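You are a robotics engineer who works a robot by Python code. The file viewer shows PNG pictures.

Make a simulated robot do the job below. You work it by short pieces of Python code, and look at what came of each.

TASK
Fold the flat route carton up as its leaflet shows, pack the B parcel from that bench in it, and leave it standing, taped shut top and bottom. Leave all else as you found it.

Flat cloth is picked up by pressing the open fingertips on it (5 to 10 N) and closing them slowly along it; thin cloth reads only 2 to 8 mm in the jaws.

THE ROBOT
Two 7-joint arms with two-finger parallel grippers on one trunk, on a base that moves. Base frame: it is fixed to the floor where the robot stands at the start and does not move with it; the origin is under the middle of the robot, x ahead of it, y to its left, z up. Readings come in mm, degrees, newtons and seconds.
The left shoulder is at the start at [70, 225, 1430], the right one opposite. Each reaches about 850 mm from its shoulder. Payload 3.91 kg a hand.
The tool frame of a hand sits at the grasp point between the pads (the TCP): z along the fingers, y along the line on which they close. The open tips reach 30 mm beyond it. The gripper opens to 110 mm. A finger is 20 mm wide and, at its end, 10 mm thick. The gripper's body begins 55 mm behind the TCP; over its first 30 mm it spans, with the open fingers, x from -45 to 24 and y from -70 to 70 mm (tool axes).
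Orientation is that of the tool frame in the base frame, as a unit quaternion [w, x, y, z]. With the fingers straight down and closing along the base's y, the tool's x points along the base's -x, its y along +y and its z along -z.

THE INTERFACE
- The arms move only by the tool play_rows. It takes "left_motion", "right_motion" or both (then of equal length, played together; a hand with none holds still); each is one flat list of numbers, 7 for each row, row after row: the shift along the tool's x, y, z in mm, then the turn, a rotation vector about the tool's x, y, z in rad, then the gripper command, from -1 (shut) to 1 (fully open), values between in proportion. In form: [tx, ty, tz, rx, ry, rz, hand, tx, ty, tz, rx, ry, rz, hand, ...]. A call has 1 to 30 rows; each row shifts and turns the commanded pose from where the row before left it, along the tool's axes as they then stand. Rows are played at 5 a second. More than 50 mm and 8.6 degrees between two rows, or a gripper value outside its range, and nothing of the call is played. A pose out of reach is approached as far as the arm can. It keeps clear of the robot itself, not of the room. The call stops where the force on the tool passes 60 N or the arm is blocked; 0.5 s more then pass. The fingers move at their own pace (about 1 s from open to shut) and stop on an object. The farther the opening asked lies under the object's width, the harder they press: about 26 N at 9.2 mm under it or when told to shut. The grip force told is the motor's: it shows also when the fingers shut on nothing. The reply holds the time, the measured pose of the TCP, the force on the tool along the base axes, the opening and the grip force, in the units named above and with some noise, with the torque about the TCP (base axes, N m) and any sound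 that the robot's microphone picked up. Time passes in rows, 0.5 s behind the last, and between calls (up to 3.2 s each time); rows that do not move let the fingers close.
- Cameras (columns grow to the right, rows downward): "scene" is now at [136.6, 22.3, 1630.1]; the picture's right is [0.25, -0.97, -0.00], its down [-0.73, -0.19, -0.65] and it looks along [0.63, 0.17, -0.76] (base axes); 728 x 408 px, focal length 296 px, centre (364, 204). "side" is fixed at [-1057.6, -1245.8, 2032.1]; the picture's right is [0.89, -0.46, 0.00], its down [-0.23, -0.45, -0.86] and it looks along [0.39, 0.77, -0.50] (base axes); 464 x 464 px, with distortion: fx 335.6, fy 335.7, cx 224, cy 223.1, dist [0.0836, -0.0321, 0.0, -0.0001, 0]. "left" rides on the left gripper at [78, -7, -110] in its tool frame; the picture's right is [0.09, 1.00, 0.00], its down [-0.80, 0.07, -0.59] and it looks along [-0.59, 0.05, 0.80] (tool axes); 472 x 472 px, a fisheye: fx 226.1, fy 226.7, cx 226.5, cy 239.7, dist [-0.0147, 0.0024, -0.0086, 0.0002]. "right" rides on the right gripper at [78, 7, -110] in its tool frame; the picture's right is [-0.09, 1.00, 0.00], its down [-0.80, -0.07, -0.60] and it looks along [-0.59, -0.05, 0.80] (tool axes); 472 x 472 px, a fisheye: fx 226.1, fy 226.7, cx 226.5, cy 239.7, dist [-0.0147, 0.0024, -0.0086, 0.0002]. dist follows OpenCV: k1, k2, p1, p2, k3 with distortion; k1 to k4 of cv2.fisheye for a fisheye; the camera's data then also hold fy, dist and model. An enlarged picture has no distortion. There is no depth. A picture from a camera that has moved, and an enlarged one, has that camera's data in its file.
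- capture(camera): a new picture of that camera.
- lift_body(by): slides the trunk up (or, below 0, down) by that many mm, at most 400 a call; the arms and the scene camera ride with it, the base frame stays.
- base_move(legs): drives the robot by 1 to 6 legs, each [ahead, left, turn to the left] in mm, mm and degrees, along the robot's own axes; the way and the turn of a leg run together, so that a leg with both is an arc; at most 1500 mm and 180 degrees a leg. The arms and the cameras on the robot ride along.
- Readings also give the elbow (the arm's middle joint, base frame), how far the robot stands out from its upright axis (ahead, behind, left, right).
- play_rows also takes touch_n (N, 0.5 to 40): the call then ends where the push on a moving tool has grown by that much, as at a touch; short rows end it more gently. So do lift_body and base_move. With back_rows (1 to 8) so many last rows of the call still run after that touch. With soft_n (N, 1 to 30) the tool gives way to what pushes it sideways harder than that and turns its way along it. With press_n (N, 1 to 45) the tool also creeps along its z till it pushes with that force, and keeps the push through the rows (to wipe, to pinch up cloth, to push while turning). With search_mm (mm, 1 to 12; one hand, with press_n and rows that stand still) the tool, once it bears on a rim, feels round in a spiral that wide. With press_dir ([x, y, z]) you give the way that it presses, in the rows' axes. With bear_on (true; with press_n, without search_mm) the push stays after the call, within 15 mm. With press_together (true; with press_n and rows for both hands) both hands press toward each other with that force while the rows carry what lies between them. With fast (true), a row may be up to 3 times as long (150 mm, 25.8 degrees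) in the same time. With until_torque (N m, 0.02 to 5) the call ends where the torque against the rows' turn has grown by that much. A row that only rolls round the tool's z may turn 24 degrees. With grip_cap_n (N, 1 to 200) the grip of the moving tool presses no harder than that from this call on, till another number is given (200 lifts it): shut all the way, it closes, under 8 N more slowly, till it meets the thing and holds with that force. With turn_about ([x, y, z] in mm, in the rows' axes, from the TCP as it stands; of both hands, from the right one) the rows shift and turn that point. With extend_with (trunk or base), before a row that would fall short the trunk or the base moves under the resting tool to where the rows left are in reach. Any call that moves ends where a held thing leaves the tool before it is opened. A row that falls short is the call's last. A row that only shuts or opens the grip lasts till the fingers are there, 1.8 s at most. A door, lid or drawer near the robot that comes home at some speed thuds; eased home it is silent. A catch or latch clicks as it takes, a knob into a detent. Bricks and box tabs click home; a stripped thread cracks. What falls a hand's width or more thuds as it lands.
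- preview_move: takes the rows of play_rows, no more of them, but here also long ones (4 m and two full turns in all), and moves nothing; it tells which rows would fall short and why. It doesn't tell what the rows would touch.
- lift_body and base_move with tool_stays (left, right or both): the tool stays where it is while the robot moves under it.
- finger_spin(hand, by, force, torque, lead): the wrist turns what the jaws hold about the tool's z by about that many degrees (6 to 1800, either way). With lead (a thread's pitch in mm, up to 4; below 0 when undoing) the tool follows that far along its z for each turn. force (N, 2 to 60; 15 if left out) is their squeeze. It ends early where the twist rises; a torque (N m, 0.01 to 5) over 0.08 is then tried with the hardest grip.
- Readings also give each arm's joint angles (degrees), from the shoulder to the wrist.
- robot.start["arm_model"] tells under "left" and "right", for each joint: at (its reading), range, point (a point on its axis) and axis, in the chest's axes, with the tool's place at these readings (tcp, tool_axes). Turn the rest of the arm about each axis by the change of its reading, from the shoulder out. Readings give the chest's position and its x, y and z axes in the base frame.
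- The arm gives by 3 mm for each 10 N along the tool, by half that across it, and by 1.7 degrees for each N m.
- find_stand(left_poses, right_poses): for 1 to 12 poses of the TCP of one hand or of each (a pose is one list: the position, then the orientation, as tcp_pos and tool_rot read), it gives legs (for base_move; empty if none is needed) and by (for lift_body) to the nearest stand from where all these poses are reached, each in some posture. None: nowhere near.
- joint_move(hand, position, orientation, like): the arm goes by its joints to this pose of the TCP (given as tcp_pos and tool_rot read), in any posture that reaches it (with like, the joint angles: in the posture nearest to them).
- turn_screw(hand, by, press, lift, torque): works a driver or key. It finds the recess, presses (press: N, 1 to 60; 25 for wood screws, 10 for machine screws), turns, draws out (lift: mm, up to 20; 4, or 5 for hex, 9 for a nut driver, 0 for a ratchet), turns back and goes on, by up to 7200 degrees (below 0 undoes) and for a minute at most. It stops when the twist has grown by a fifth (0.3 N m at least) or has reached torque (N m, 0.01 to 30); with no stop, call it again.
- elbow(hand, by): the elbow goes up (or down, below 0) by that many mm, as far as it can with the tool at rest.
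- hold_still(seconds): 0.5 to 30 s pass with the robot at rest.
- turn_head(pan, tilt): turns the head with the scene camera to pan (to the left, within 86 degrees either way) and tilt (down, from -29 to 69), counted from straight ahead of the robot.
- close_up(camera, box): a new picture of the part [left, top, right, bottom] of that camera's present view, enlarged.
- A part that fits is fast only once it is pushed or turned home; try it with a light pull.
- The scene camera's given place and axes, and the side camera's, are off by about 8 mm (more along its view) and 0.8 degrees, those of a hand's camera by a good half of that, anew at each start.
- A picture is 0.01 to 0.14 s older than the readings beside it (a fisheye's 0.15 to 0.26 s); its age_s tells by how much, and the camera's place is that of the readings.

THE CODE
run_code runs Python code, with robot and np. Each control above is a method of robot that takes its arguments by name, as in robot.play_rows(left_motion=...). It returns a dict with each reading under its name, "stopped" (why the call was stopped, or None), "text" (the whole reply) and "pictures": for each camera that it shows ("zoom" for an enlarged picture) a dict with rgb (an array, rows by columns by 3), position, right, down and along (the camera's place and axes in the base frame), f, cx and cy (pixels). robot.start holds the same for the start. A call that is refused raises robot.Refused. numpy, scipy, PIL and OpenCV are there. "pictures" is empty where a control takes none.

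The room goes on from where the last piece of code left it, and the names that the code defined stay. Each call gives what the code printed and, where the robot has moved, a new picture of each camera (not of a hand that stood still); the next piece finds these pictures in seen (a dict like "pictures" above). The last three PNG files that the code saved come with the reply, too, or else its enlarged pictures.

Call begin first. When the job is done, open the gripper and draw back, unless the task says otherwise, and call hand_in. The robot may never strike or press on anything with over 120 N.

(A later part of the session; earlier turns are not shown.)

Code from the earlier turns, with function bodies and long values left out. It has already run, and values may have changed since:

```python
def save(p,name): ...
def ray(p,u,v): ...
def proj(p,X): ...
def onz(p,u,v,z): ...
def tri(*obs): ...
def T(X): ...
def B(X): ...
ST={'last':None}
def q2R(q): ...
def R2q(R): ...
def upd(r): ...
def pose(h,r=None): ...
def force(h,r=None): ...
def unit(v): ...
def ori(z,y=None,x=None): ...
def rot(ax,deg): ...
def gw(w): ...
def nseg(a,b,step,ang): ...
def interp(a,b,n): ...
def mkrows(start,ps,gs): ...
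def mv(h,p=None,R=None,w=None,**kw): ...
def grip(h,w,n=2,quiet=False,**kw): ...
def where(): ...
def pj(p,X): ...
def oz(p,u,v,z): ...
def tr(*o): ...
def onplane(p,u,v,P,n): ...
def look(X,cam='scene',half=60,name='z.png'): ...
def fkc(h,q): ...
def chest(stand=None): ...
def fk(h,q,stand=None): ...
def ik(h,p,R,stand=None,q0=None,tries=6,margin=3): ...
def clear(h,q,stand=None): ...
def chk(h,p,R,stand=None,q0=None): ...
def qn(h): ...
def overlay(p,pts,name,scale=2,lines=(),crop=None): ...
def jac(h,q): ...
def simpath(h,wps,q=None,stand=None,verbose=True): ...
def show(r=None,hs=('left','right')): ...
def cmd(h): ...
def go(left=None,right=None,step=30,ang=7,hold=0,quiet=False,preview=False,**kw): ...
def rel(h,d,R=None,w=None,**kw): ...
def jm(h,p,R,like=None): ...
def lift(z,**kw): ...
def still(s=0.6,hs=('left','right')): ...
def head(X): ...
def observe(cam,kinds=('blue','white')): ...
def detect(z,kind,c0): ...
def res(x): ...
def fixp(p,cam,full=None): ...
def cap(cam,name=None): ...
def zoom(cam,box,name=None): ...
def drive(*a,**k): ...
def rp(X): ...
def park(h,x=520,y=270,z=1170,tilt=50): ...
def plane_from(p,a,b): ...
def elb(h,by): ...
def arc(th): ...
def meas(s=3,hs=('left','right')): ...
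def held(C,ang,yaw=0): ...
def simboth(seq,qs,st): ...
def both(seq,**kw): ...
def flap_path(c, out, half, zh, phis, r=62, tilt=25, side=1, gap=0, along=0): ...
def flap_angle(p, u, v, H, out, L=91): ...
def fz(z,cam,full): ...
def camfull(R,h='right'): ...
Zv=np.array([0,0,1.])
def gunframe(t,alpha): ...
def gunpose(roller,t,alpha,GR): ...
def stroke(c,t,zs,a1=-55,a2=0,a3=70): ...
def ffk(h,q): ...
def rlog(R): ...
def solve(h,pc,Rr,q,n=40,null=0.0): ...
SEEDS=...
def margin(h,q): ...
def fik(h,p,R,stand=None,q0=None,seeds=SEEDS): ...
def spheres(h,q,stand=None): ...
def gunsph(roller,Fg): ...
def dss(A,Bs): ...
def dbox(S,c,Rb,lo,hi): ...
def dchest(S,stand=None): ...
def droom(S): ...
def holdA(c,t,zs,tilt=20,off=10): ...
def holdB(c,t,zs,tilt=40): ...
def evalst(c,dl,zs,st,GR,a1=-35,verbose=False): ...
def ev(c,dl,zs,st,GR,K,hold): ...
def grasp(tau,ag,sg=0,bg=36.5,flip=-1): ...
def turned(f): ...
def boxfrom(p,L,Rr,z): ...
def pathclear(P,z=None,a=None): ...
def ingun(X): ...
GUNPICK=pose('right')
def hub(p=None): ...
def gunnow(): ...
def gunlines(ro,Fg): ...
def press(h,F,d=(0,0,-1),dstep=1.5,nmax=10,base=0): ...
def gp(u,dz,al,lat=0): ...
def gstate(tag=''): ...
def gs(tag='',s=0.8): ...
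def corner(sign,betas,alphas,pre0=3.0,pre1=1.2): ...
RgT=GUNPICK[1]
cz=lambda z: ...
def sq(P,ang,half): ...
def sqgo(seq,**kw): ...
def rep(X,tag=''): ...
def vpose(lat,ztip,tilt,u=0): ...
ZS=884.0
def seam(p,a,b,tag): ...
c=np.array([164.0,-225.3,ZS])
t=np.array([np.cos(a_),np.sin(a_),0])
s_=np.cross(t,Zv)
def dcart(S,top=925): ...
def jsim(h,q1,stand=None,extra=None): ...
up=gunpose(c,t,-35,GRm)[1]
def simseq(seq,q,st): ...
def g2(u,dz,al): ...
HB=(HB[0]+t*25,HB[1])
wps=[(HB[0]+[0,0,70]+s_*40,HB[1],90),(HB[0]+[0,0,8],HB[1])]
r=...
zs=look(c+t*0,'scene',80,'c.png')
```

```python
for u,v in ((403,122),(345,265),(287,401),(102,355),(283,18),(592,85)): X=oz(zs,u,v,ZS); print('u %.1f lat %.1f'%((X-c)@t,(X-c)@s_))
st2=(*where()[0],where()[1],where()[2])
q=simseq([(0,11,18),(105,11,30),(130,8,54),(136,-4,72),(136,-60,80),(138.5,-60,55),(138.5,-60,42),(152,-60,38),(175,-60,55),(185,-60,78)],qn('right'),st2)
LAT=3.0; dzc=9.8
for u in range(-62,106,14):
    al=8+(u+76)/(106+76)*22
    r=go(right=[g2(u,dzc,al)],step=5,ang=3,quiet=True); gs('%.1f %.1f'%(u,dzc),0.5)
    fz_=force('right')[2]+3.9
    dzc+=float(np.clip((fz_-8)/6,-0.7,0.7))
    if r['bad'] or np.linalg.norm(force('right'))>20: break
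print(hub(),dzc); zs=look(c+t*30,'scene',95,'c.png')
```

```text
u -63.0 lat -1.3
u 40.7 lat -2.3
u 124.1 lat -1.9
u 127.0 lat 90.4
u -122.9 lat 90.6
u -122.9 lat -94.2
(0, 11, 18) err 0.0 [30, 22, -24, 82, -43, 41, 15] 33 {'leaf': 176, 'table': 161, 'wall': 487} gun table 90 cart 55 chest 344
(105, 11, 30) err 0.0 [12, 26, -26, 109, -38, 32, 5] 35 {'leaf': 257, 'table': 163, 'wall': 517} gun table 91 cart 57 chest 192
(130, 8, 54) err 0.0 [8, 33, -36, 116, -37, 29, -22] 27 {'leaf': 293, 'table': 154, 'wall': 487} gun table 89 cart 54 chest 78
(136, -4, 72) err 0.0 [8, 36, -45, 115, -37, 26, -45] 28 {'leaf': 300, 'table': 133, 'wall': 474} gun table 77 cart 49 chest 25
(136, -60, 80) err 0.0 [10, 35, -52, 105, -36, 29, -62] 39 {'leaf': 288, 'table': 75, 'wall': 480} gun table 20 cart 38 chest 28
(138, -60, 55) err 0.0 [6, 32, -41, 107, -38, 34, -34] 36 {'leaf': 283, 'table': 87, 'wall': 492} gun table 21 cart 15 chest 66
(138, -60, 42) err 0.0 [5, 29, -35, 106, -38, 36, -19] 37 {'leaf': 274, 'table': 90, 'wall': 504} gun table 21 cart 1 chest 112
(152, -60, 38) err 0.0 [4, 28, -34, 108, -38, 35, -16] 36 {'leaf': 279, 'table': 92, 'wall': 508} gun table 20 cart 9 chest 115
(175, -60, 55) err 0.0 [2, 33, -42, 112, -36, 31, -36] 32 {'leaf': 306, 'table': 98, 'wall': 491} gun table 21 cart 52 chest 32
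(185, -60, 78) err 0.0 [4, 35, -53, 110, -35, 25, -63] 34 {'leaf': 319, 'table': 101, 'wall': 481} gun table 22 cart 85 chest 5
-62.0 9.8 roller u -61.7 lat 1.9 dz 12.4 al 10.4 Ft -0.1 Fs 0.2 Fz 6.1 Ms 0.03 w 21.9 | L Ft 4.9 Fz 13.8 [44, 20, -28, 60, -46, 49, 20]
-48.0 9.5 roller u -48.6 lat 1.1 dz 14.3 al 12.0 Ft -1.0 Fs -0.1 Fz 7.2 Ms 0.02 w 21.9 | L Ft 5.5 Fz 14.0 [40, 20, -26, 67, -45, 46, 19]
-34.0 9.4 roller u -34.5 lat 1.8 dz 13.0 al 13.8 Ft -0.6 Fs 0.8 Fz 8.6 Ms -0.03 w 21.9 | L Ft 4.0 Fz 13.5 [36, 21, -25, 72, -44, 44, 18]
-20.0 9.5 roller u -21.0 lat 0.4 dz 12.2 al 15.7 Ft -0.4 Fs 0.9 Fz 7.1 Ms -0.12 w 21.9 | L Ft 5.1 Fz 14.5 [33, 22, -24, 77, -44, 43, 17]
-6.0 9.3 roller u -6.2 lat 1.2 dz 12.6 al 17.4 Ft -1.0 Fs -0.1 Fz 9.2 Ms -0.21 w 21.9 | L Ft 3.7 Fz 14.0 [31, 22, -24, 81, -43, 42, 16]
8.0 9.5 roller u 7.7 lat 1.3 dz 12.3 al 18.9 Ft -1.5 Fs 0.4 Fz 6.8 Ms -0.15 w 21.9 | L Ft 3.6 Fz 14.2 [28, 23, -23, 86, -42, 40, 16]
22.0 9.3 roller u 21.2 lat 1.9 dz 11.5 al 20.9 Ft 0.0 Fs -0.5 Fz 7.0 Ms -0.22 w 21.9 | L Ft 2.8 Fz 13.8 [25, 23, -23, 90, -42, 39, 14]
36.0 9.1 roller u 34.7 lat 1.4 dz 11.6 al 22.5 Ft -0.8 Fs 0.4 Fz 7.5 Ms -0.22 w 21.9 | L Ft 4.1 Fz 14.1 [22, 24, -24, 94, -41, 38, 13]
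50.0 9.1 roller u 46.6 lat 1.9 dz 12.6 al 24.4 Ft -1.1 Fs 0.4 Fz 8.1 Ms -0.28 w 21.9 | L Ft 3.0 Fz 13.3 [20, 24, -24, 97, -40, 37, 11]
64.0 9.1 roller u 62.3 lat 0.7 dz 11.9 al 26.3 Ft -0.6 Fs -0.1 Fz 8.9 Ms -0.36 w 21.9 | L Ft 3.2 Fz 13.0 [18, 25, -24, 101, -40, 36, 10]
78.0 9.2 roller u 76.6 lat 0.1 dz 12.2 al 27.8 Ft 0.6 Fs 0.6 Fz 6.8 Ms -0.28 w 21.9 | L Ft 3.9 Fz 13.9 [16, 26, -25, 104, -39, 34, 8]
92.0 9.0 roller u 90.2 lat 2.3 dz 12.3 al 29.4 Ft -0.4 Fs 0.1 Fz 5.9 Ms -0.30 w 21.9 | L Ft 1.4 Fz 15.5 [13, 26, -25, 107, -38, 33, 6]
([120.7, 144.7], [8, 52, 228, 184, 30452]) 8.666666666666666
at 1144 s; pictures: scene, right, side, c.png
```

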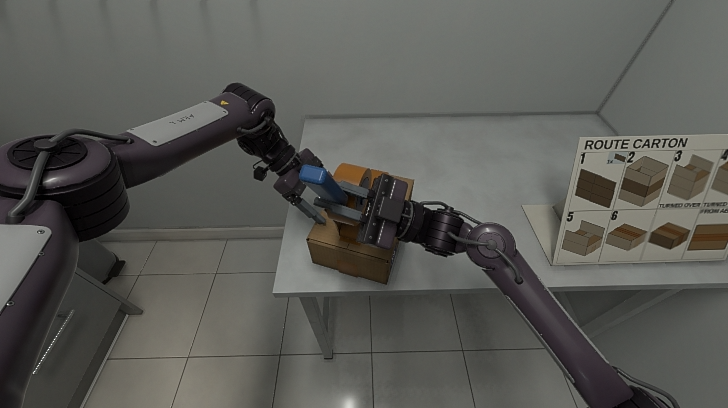

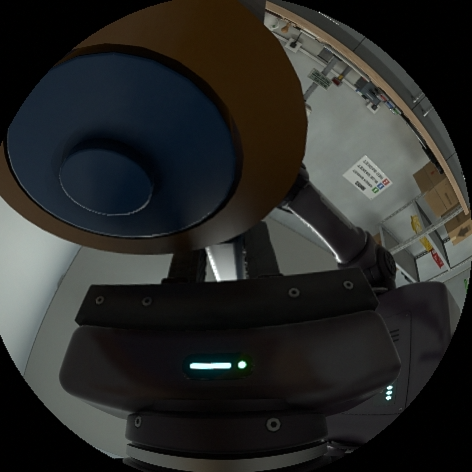

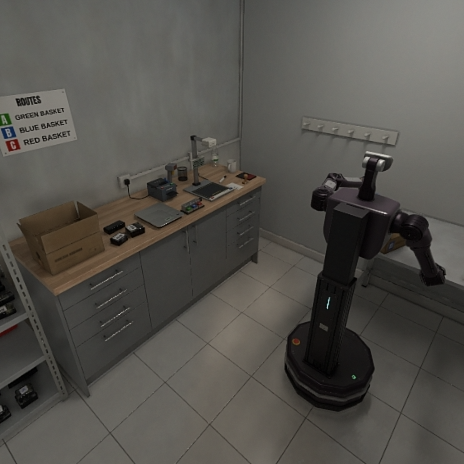

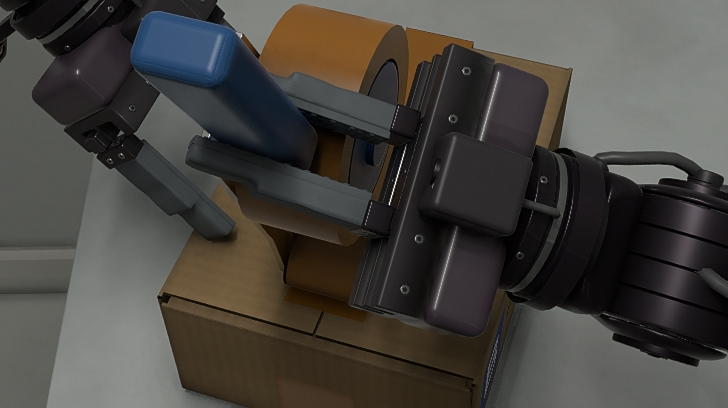

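```python
LAT=3.5
for u,dz,al in [(106,8.9,31)]+corner(1,[90,75,61,59,40,20,0],[36,42,48,54,60,66,72],pre0=2.5,pre1=2.8):
    r=go(right=[g2(u,dz,al)],step=4,ang=3,quiet=True); gs('%.1f %.1f'%(u,dz),0.5)
    if r['bad'] or np.linalg.norm(force('right'))>20: break
print(hub()); zs=look(c+t*100,'scene',80,'c.png')
```

```text
106.0 8.9 roller u 103.2 lat 1.6 dz 10.6 al 32.3 Ft -0.7 Fs 0.2 Fz 7.3 Ms -0.43 w 21.9 | L Ft 1.1 Fz 15.6 [11, 28, -27, 110, -38, 32, 3]
121.5 9.2 roller u 120.6 lat 2.7 dz 11.1 al 37.3 Ft -1.1 Fs 0.7 Fz 5.4 Ms -0.39 w 21.9 | L Ft 1.0 Fz 15.3 [9, 29, -29, 114, -37, 31, -3]
123.9 8.9 roller u 121.7 lat 1.4 dz 10.0 al 43.2 Ft 0.4 Fs -0.3 Fz 5.5 Ms -0.33 w 21.9 | L Ft 0.5 Fz 14.5 [9, 31, -31, 115, -37, 30, -9]
126.0 8.1 roller u 124.6 lat 1.9 dz 9.9 al 49.2 Ft 1.2 Fs -0.7 Fz 6.4 Ms -0.44 w 21.9 | L Ft 0.5 Fz 15.2 [8, 33, -34, 116, -36, 30, -16]
133.3 4.0 roller u 134.3 lat 2.3 dz 4.7 al 54.3 Ft 2.7 Fs -0.2 Fz 4.2 Ms 0.10 w 21.9 | L Ft 0.8 Fz 14.9 [8, 34, -37, 117, -36, 29, -23]
135.7 2.0 roller u 138.4 lat 0.4 dz 1.2 al 60.4 Ft 2.9 Fs -1.4 Fz 2.1 Ms 0.19 w 21.9 | L Ft 0.3 Fz 14.8 [7, 36, -40, 118, -36, 28, -31]
137.4 -0.8 roller u 140.4 lat 1.1 dz -4.2 al 65.5 Ft 1.8 Fs 0.3 Fz -0.2 Ms 0.53 w 21.9 | L Ft 0.8 Fz 15.7 [8, 37, -42, 117, -36, 27, -37]
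138.0 -4.0 roller u 140.5 lat 1.2 dz -8.1 al 71.5 Ft 2.8 Fs -1.0 Fz -0.3 Ms 0.54 w 21.9 | L Ft 1.0 Fz 15.3 [8, 37, -45, 116, -36, 26, -45]
([127.6, 139.8], [9, 51, 228, 186, 28615])
at 1162 s; pictures: scene, right, side, c.png
```

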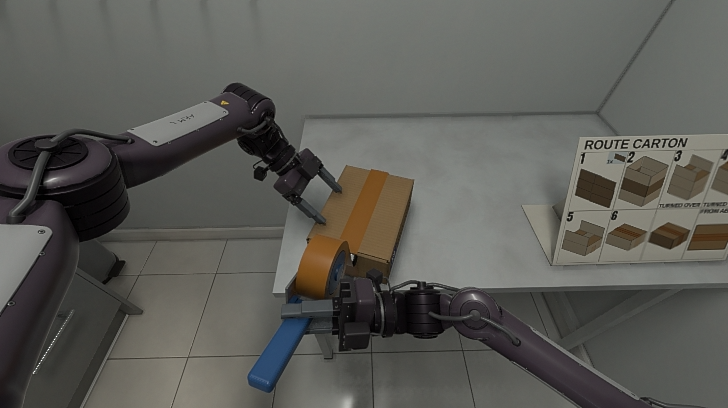

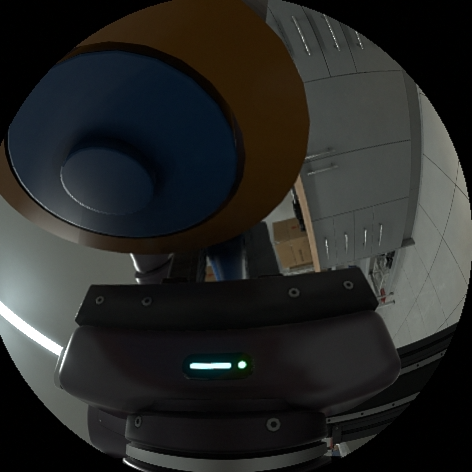

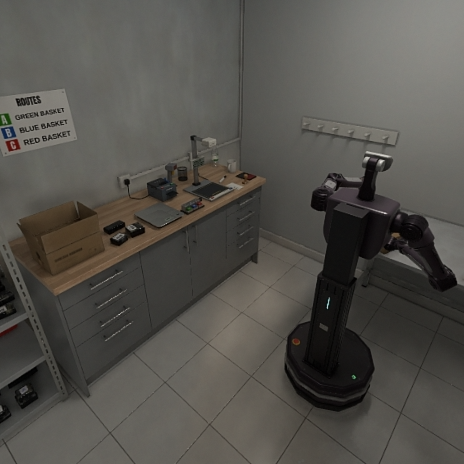

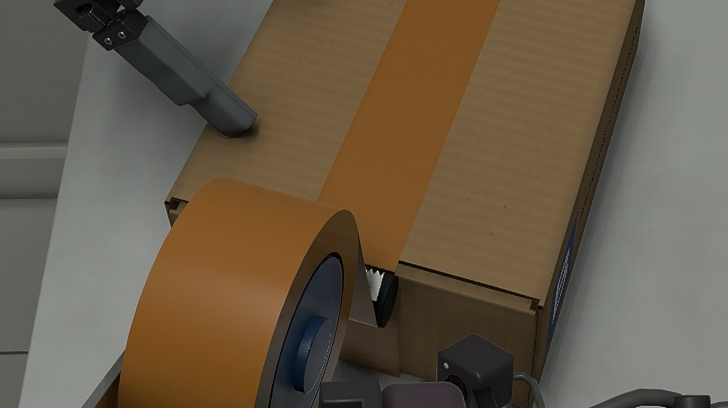

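```python
uc=136.5
for dz,al in ((-8,76),(-18,80),(-30,80),(-42,80),(-52,80),(-58,80)):
    r=go(right=[g2(uc,dz,al)],step=4,ang=3,quiet=True); gs('%.1f %.1f'%(uc,dz),0.5)
    ft=force('right')@t
    uc+=float(np.clip((ft-5)/4,-0.8,0.8))
    if r['bad'] or np.linalg.norm(force('right'))>20: break
print(hub(),uc); zs=look(c+t*120-Zv*20,'scene',60,'c.png')
```

```text
136.5 -8.0 roller u 139.6 lat 1.0 dz -11.0 al 75.3 Ft 3.9 Fs 0.4 Fz -0.3 Ms 0.64 w 21.9 | L Ft 1.0 Fz 15.0 [8, 38, -47, 115, -36, 26, -50]
136.2 -18.0 roller u 139.4 lat 2.5 dz -19.7 al 79.5 Ft 6.1 Fs 0.3 Fz -0.4 Ms 0.63 w 21.9 | L Ft -0.6 Fz 13.6 [9, 38, -50, 113, -36, 26, -56]
136.5 -30.0 roller u 139.7 lat 1.4 dz -32.5 al 79.7 Ft 4.3 Fs 0.2 Fz 0.3 Ms 0.55 w 21.9 | L Ft -1.0 Fz 14.6 [9, 37, -51, 111, -36, 27, -58]
136.3 -42.0 roller u 140.2 lat 3.0 dz -44.6 al 79.4 Ft 5.1 Fs -0.2 Fz 1.3 Ms 0.63 w 21.9 | L Ft -0.6 Fz 15.3 [9, 37, -52, 108, -36, 28, -59]
136.3 -52.0 roller u 138.9 lat 3.2 dz -55.3 al 79.4 Ft 6.0 Fs 0.6 Fz -0.5 Ms 0.62 w 21.9 | L Ft -0.9 Fz 15.0 [10, 36, -52, 107, -36, 29, -60]
136.6 -58.0 roller u 140.2 lat 2.4 dz -60.1 al 79.4 Ft 5.5 Fs 0.1 Fz -0.5 Ms 0.64 w 21.9 | L Ft -0.1 Fz 14.1 [10, 36, -53, 106, -36, 30, -61]
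([127.1, 142.0], [9, 50, 228, 187, 29643]) 136.71764751171986
at 1171 s; pictures: scene, right, side, c.png
```

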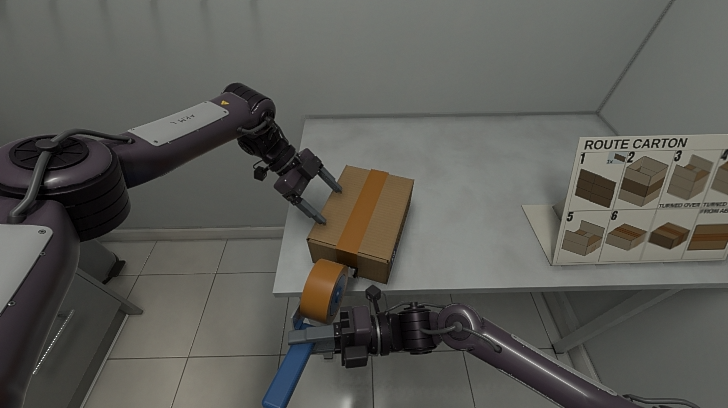

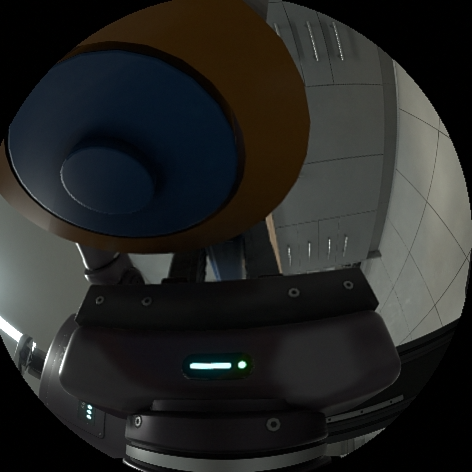

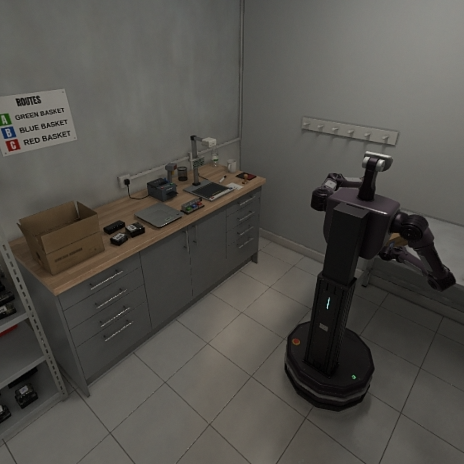

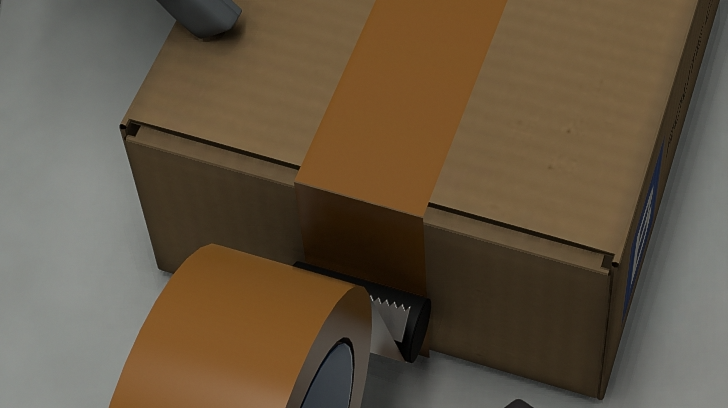

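```python
cut=False
for al in (65,55,49,45,42,40):
    r=go(right=[g2(138.7,-59,al)],step=4,ang=3,quiet=True); tx=r['text']; gs(al,0.5); tx+=ST['last']['text']
    hd=[l for l in tx.split('\n') if 'heard' in l]; print(hd)
    if any('snap' in l for l in hd): cut=True; break
    if r['bad'] or np.linalg.norm(force('right'))>20: break
print(cut,hub())
```

```text
65 roller u 139.5 lat 0.7 dz -61.7 al 64.8 Ft 1.6 Fs 0.1 Fz 0.2 Ms 0.46 w 21.9 | L Ft -0.6 Fz 15.1 [8, 35, -46, 108, -37, 33, -45]
[]
55 roller u 139.1 lat 0.5 dz -61.8 al 54.8 Ft 2.4 Fs 0.0 Fz -0.4 Ms 0.60 w 21.9 | L Ft 1.3 Fz 15.9 [6, 33, -41, 108, -38, 34, -34]
[]
49 roller u 140.1 lat 0.8 dz -61.7 al 48.6 Ft 2.8 Fs 0.4 Fz -0.3 Ms 0.65 w 21.9 | L Ft 0.1 Fz 15.7 [5, 32, -38, 108, -38, 35, -27]
[]
45 roller u 138.9 lat -0.2 dz -61.1 al 44.8 Ft 1.6 Fs -0.8 Fz 0.1 Ms 0.67 w 21.9 | L Ft 0.9 Fz 15.5 [5, 31, -36, 108, -38, 35, -22]
[]
42 roller u 140.5 lat 0.5 dz -61.7 al 41.7 Ft 3.0 Fs -0.6 Fz 0.5 Ms 0.67 w 21.9 | L Ft 1.0 Fz 15.8 [5, 30, -35, 107, -38, 36, -19]
['heard: snap']
True ([121.7, 139.1], [9, 50, 228, 183, 29402])
at 1183 s; pictures: scene, right, side
```

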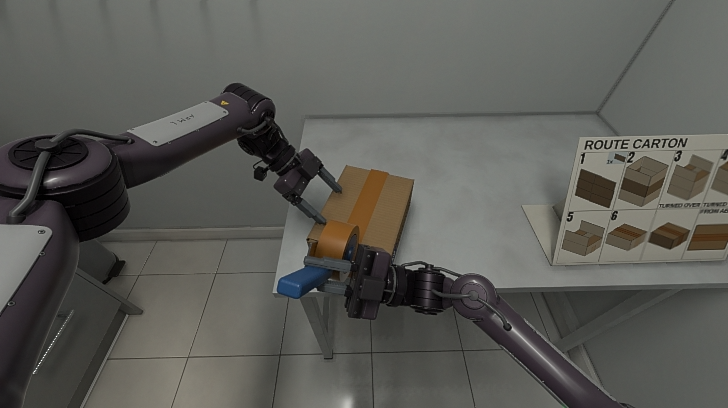

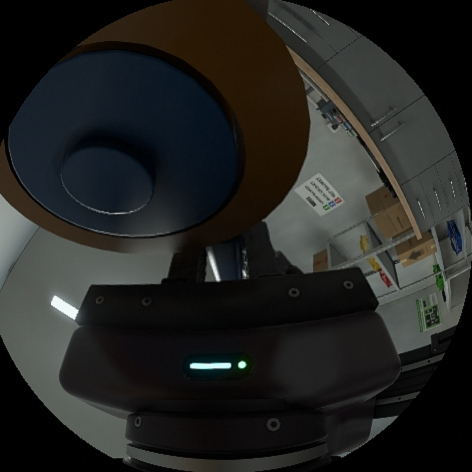

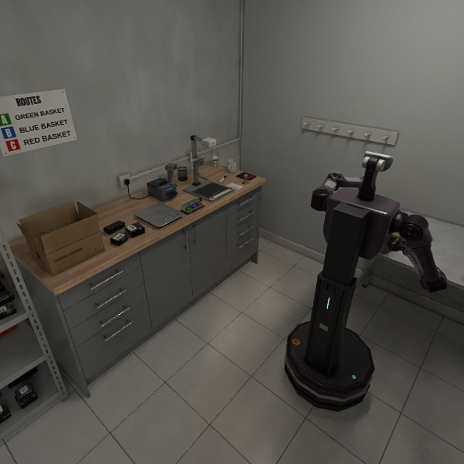

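```python
r=go(right=[g2(152,-59,42),g2(172,-59,44)],step=4,ang=3,quiet=True,hold=1); gs()
q=simseq([(172,-20,35),(168,30,20),(150,70,5),(100,100,-10)],qn('right'),st2)
r=go(left=[(HB[0]+[0,0,12],HB[1])],step=4,hold=1)
r=go(left=[(HB[0]+[0,0,70]+s_*60+t*30,HB[1])],step=15,hold=1)
zs=look(c+t*60-Zv*20,'scene',90,'c.png')
```

```text
roller u 171.5 lat 0.7 dz -59.2 al 44.5 Ft -0.3 Fs -0.0 Fz -0.6 Ms 0.28 w 21.9 | L Ft 0.4 Fz 15.9 [1, 31, -37, 112, -36, 33, -24]
(172, -20, 35) err 0.0 [1, 28, -31, 116, -36, 29, -8] 28 {'leaf': 301, 'table': 134, 'wall': 509} gun table 60 cart 46 chest 108
(168, 30, 20) err 0.0 [4, 23, -23, 118, -36, 24, 14] 25 {'leaf': 294, 'table': 181, 'wall': 532} gun table 109 cart 78 chest 177
(150, 70, 5) err 0.0 [11, 18, -17, 114, -37, 19, 34] 29 {'leaf': 273, 'table': 215, 'wall': 554} gun table 147 cart 109 chest 249
(100, 100, -10) err 0.0 [22, 15, -13, 101, -40, 18, 49] 26 {'leaf': 225, 'table': 205, 'wall': 508} gun table 175 cart 129 chest 297
left p [ 171.8 -129.5  926. ] z [-0.22, -0.61, -0.76] y [0.94, -0.34, 0.0] F [ 0.2  0.2 -0.3] M [-0.02, 0.01, -0.03] w 90.1 gf 0.0 q [90, 18, -107, 48, -65, 50, 18]
left p [165.1 -64.  981.6] z [-0.22, -0.61, -0.76] y [0.94, -0.34, 0.0] F [ 0.3 -0.3 -0.1] M [-0.01, -0.04, 0.0] w 90.1 gf 0.1 q [98, 27, -110, 55, -71, 55, 14]
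at 1190 s; pictures: scene, right, left, side, c.png
```

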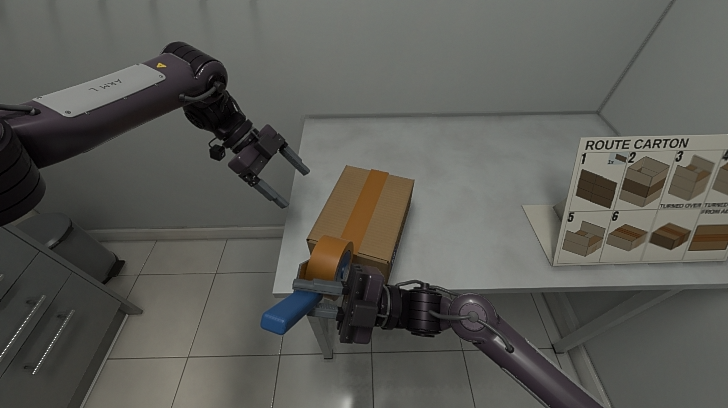

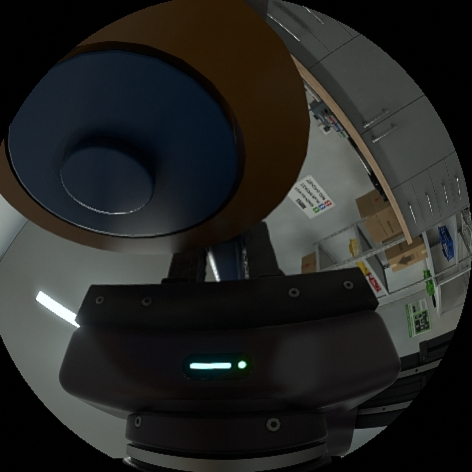

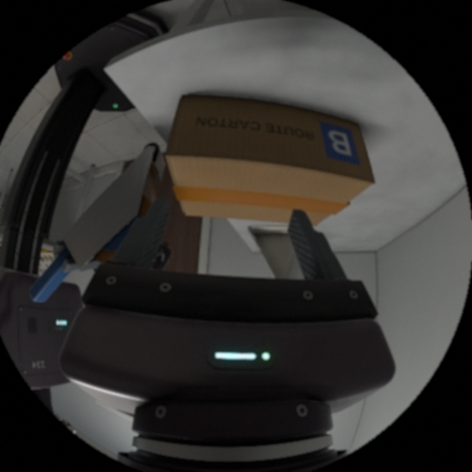

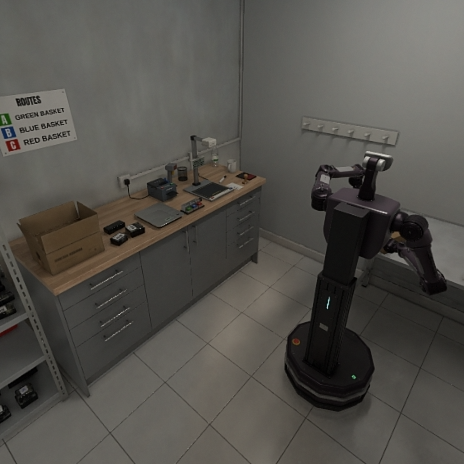

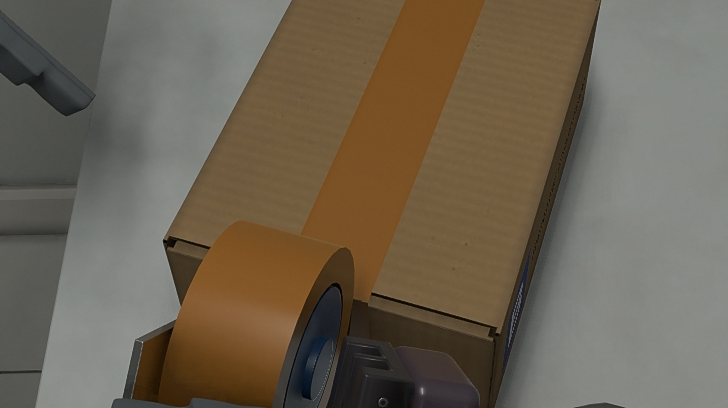

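```python
r=go(right=[g2(172,-20,35),g2(168,30,20),gp(150,70,5,-10),gp(90,100,-10,-40)],step=12,ang=5,hold=1); gs()
zs=look(c+t*128-Zv*40,'scene',60,'c.png')
lift(1438)
head(c)
zs2=look(c,'scene',80,'b.png')
```

```text
right p [ 128.7 -261.2 1160.9] z [0.39, 0.82, 0.41] y [-0.92, 0.34, 0.19] F [-0.4  0.2 -3.1] M [-0.01, 0.02, 0.04] w 21.9 gf 26.5 q [19, 20, -7, 104, -41, 22, 53]
 roller u 91.4 lat -43.0 dz 99.4 al -9.8 Ft -1.0 Fs -1.0 Fz -0.3 Ms 0.03 w 21.9 | L Ft -0.1 Fz 1.1 [19, 20, -8, 104, -41, 22, 53]
at (array([-426. , -205.2]), -0.09999999999999787, 1435.1) None
at 1201 s; pictures: scene, right, left, side, c.png, b.png
```

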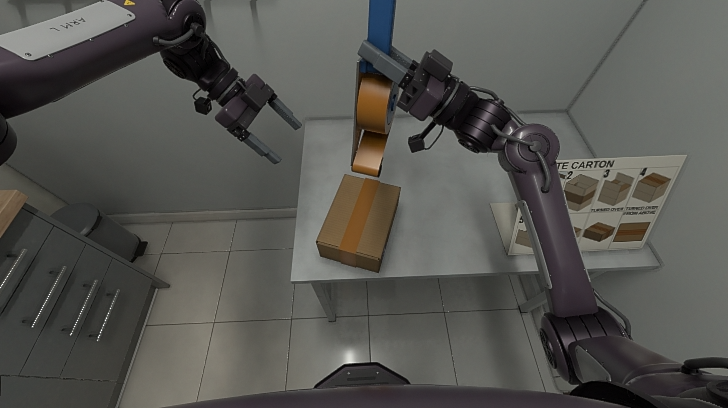

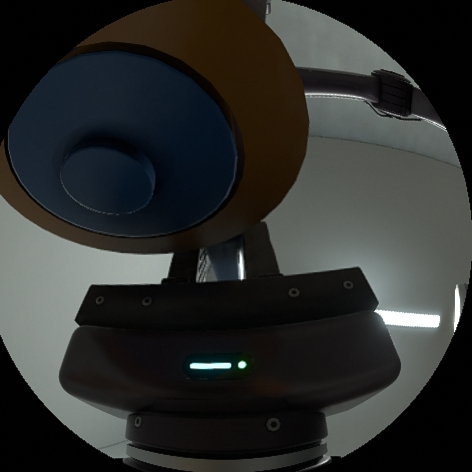

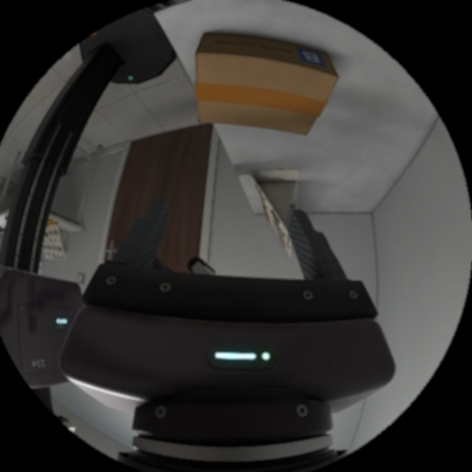

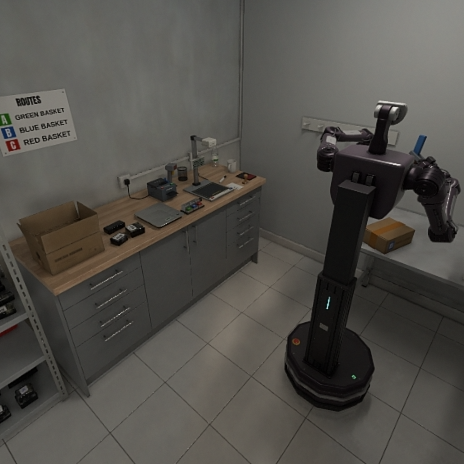

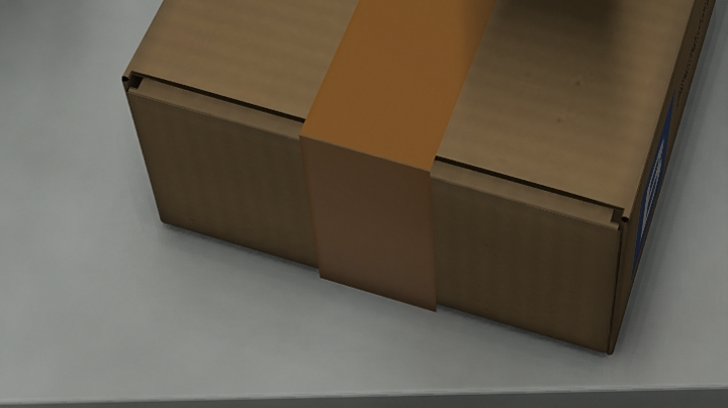

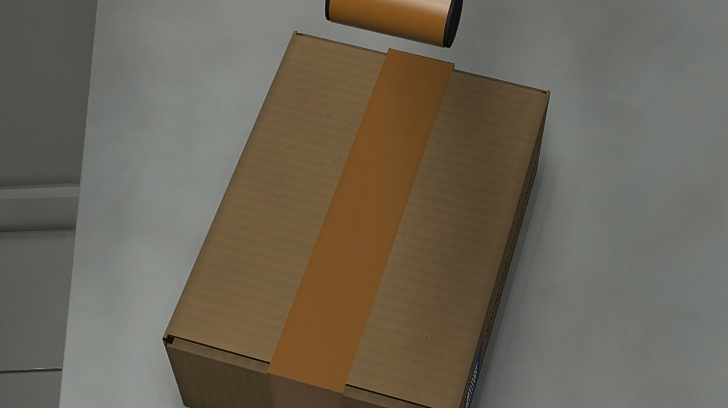

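```python
Rl=vpose(0,0,10)[1]
pl_=rp([560,260,1080])
simpath('left',[(pl_,Rl)])
r=go(left=[(pl_,Rl,36)],step=20,hold=1)
pu=rp([580,-140,1195])
simpath('right',[(pu+[0,0,60],up),(pu,up)])
r=go(right=[(pu+[0,0,60],up),(pu,up)],step=20,ang=5,hold=1); gs()
print(pathclear([(-250,-300),(-100,-380)]))
ro,Fg=gunnow(); print(dss(gunsph(ro,Fg),spheres('left',qn('left'))), ro)
```

```text
sim left err 0.0 q [95, 37, -119, 69, -64, 23, 15] elb [-108.4  183.7 1450.1] {'leaf': 594, 'table': 260, 'wall': 450} lim [72, 52, 28, 56, 14, 64, 157]
left p [ 133.4   55.8 1085.6] z [-0.06, -0.16, -0.98] y [0.94, -0.34, -0.01] F [-0.3 -0.1 -0.3] M [-0.01, -0.02, 0.0] w 36.2 gf 0.1 q [95, 38, -118, 72, -64, 21, 16]
sim right err 0.0 q [11, 22, -5, 82, -45, 36, 57] elb [-288.1 -540.5 1169.5] {'leaf': 189, 'table': 280, 'wall': 499} lim [77, 43, 141, 41, 39, 79, 108]
right p [ 154.2 -346.  1205.9] z [0.54, 0.77, 0.34] y [-0.76, 0.27, 0.59] F [ 0.8  0.2 -4.2] M [-0.05, -0.1, 0.01] w 21.9 gf 25.9 q [10, 22, -4, 83, -45, 37, 57]
 roller u 107.5 lat -114.0 dz 191.2 al -35.0 Ft 0.9 Fs 0.2 Fz -1.0 Ms -0.06 w 21.9 | L Ft 0.4 Fz 0.1 [10, 22, -4, 83, -45, 37, 57]
{'lleaf': 580, 'ltable': 313, 'lwall': 157, 'rleaf': 66, 'rtable': 303, 'rwall': 188, 'leg': 346}
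294.2808418092706 [  24.1 -295.9 1075.2]
at 1209 s; pictures: scene, right, left, side
```

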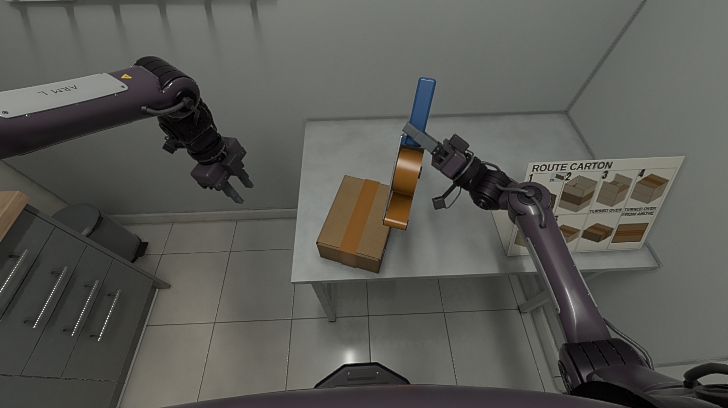

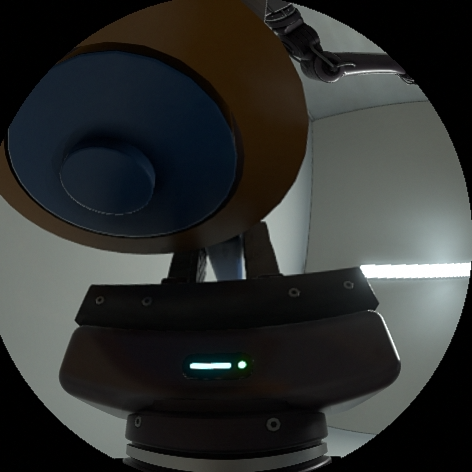

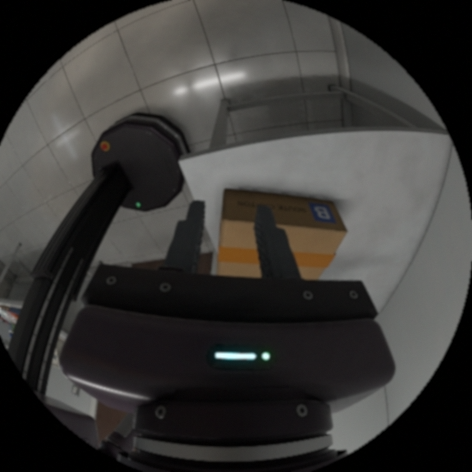

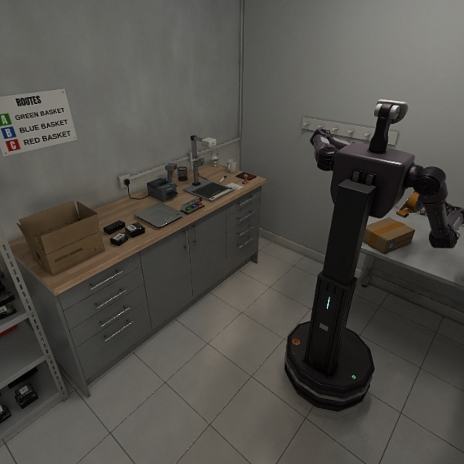

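```python
drive(-250,-300); drive(-100,-380,0)
pa=np.array([476,-662,1000.]); pb=np.array([480,-520,1200.]); mid=interp((pa,RgT),(pb,up),2)[0]
wps=[(pb,up),(mid[0]+[0,0,20],mid[1]),(pa,RgT)]
simpath('right',wps)
r=go(right=wps[:2],step=20,ang=5,hold=1); print(droom(spheres('right',qn('right'))))
if not r['bad']:
    r=go(right=wps[2:],step=20,ang=5,hold=1); print(droom(spheres('right',qn('right'))),hub())
zl=look(c-t*128-Zv*40,'left',60,'b.png')
```

```text
at (array([-253. , -294.9]), -0.09999999999999787, 1441.4) None
at (array([ -97.9, -378.3]), -0.09999999999999787, 1441.1) None
sim right err 0.0 q [28, 15, -31, 68, 26, -93, 75] elb [ 120.1 -672.7 1191.4] {'leaf': 50, 'table': 171, 'wall': 144} lim [60, 33, 116, 35, 39, 22, 97]
right p [ 477.  -589.9 1119.6] z [0.87, 0.14, -0.46] y [0.28, 0.63, 0.72] F [-0.6 -0.3 -3.9] M [-0.13, -0.24, 0.01] w 21.9 gf 26.1 q [-6, 10, -1, 111, -15, -40, 69]
{'leaf': 92, 'table': 309, 'wall': 219}
right p [ 475.  -661.3  999. ] z [0.07, -0.42, -0.9] y [0.98, 0.18, -0.0] F [-1.1 -0.1 -3.5] M [-0.29, -0.17, -0.01] w 21.9 gf 25.6 q [27, 16, -32, 71, 26, -94, 76]
{'leaf': 88, 'table': 226, 'wall': 148} ([122.1, 144.1], [7, 48, 230, 186, 32672])
at 1221 s; pictures: scene, right, left, side, b.png
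```

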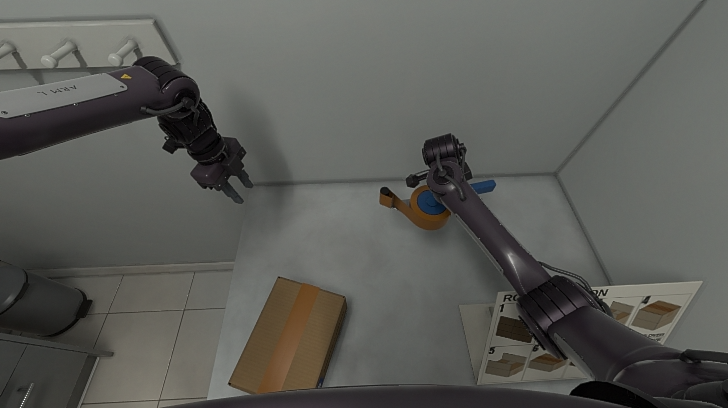

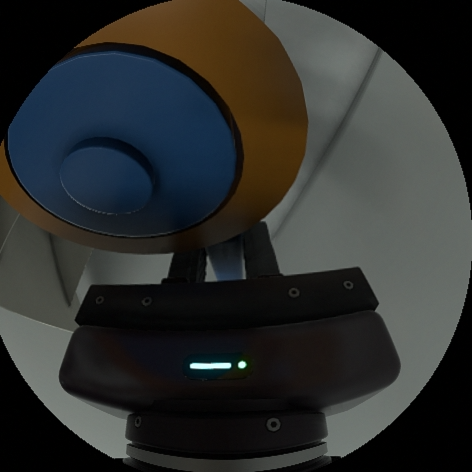

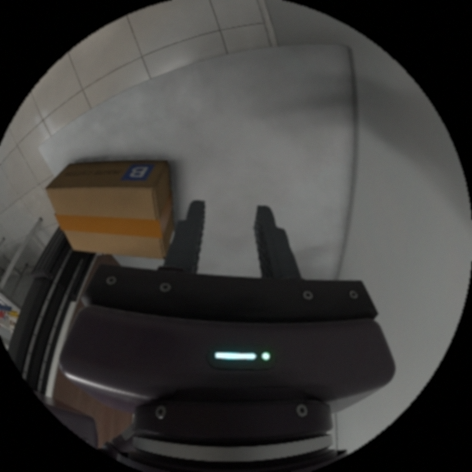

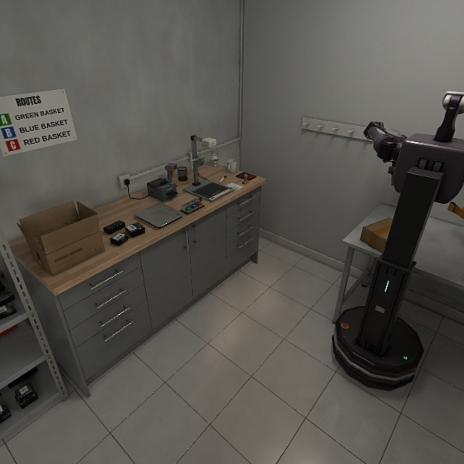

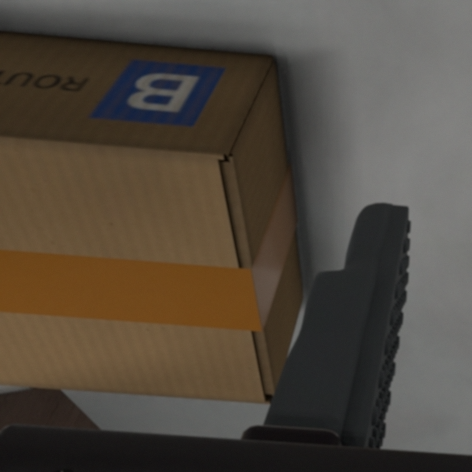

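```python
r=go(left=[(rp([470,280,1130]),None)],step=20,hold=1)
print(pathclear([(-20,-420),(-20,-600)]))
stH=(-18,-602,0,where()[2])
q=simpath('right',[(GUNPICK[0]+[0,0,180],RgT),(GUNPICK[0]+[0,0,100],RgT)],stand=stH); print(droom(spheres('right',q,stH)))
stH2=(-18,-602,0,1385)
q2=simpath('right',[(GUNPICK[0],RgT)],q=q,stand=stH2); print(droom(spheres('right',q2,stH2)))
print(ST['last']['text'])
```

```text
left p [ 373.  -100.1 1140.4] z [-0.06, -0.16, -0.98] y [0.94, -0.34, -0.01] F [-0.  -0.3 -0.2] M [0.03, 0.01, 0.0] w 36.2 gf 0.0 q [104, 58, -116, 99, -72, 14, 21]
{'lleaf': 422, 'ltable': 368, 'lwall': 166, 'rleaf': 85, 'rtable': 226, 'rwall': 69, 'leg': 344}
sim right err 0.0 q [33, 8, -25, 43, 20, -74, 77] elb [ 225.8 -860.5 1201. ] {'leaf': 76, 'table': 84, 'wall': 45} lim [95, 31, 118, 41, 59, 24, 95]
{'leaf': 99, 'table': 135, 'wall': 42}
sim right err 0.1 q [39, 4, -24, 24, 16, -62, 82] elb [ 251.7 -838.7 1164.3] {'leaf': 35, 'table': -15, 'wall': 45} lim [100, 27, 123, 22, 65, 45, 90]
{'leaf': 73, 'table': 35, 'wall': 42}
time_s: 1224.0
left_tcp_pos: [858.1, 125.1, 1140.4]
left_tool_rot: [0.061, 0.689, 0.719, -0.062]
left_force: [0.1, -0.3, -0.2]
left_moment: [0.02, 0.02, 0.0]
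left_grip_width: 36.2
left_gripper_force: 0.0
left_joint angles: [103.8, 57.7, -115.5, 98.8, -71.7, 14.4, 20.9]
left_elbow: [574.3, 205.9, 1476.0]
right_tcp_pos: [1166.1, -354.5, 999.9]
right_tool_rot: [0.193, 0.468, 0.856, -0.107]
right_force: [-0.4, 0.6, -3.7]
right_moment: [-0.22, -0.26, 0.02]
right_grip_width: 21.9
right_gripper_force: 25.7
right_joint angles: [27.0, 16.0, -31.4, 71.0, 25.9, -93.7, 76.0]
right_elbow: [842.8, -505.5, 1188.6]
left joints allow a turn about the tool's z of: [200.0, -150.0]
trunk travel left (down, up): [-936.0, 4.0]
robot x, y, heading: [528.6, -311.6, 22.3]
stands out: [632.0, 265.0, 546.0, 373.0]
chest position: [533.4, -312.3, 1441.0]
chest axes: [[0.9261, 0.3773, -0.0048], [-0.3773, 0.9261, -0.0006], [0.0043, 0.0023, 1.0]]
head pan, tilt: [-2.1, 56.2]
stops so far: 2
at 1224 s; pictures: scene, left, side
```

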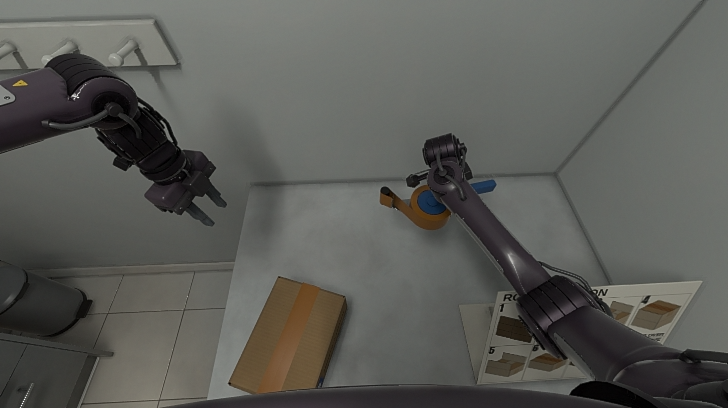

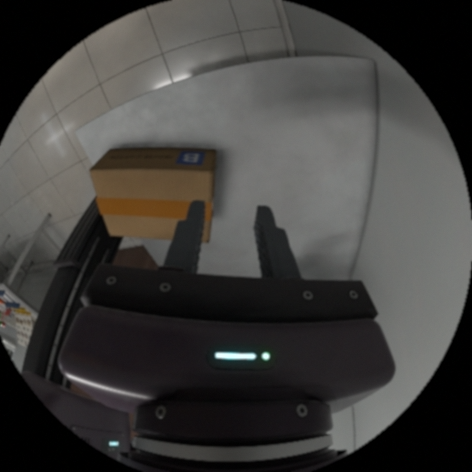

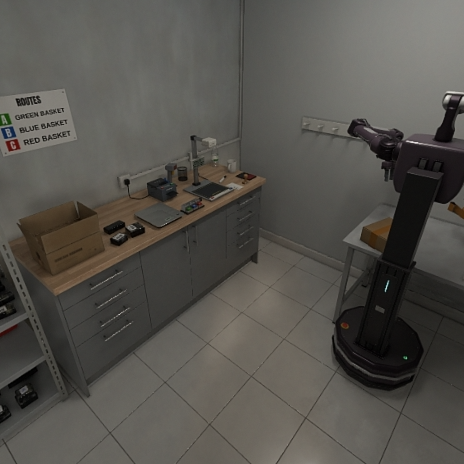

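```python
drive(-20,-420); drive(-18,-602,0)
print(droom(spheres('right',qn('right'))),pose('right')[0])
r=go(right=[(GUNPICK[0]+[0,0,180],RgT),(GUNPICK[0]+[0,0,100],RgT)],step=15,hold=2)
print(droom(spheres('right',qn('right'))))
head(GUNPICK[0])
if not r['bad']:
    lift(1387); print(pose('right')[0],droom(spheres('right',qn('right'))))
```

```text
at (array([ -20.8, -425.1]), -0.3999999999999986, 1441.0) None
at (array([ -19.2, -600.7]), 0.10000000000000142, 1441.6) None
{'leaf': 85, 'table': 227, 'wall': 68} [ 558.5 -877.8 1000.5]
right p [ 575.  -906.5  911.9] z [0.08, -0.42, -0.91] y [0.98, 0.17, 0.0] F [ 0.1 -0.3 -4.3] M [-0.26, -0.1, -0.01] w 21.9 gf 26.1 q [30, 9, -24, 48, 22, -75, 76]
{'leaf': 91, 'table': 139, 'wall': 50}
at (array([ -19.2, -600.6]), 0.10000000000000142, 1386.2) None
[ 575.1 -907.6  857.4] {'leaf': 37, 'table': 84, 'wall': 50}
at 1234 s; pictures: scene, right, left, side
```

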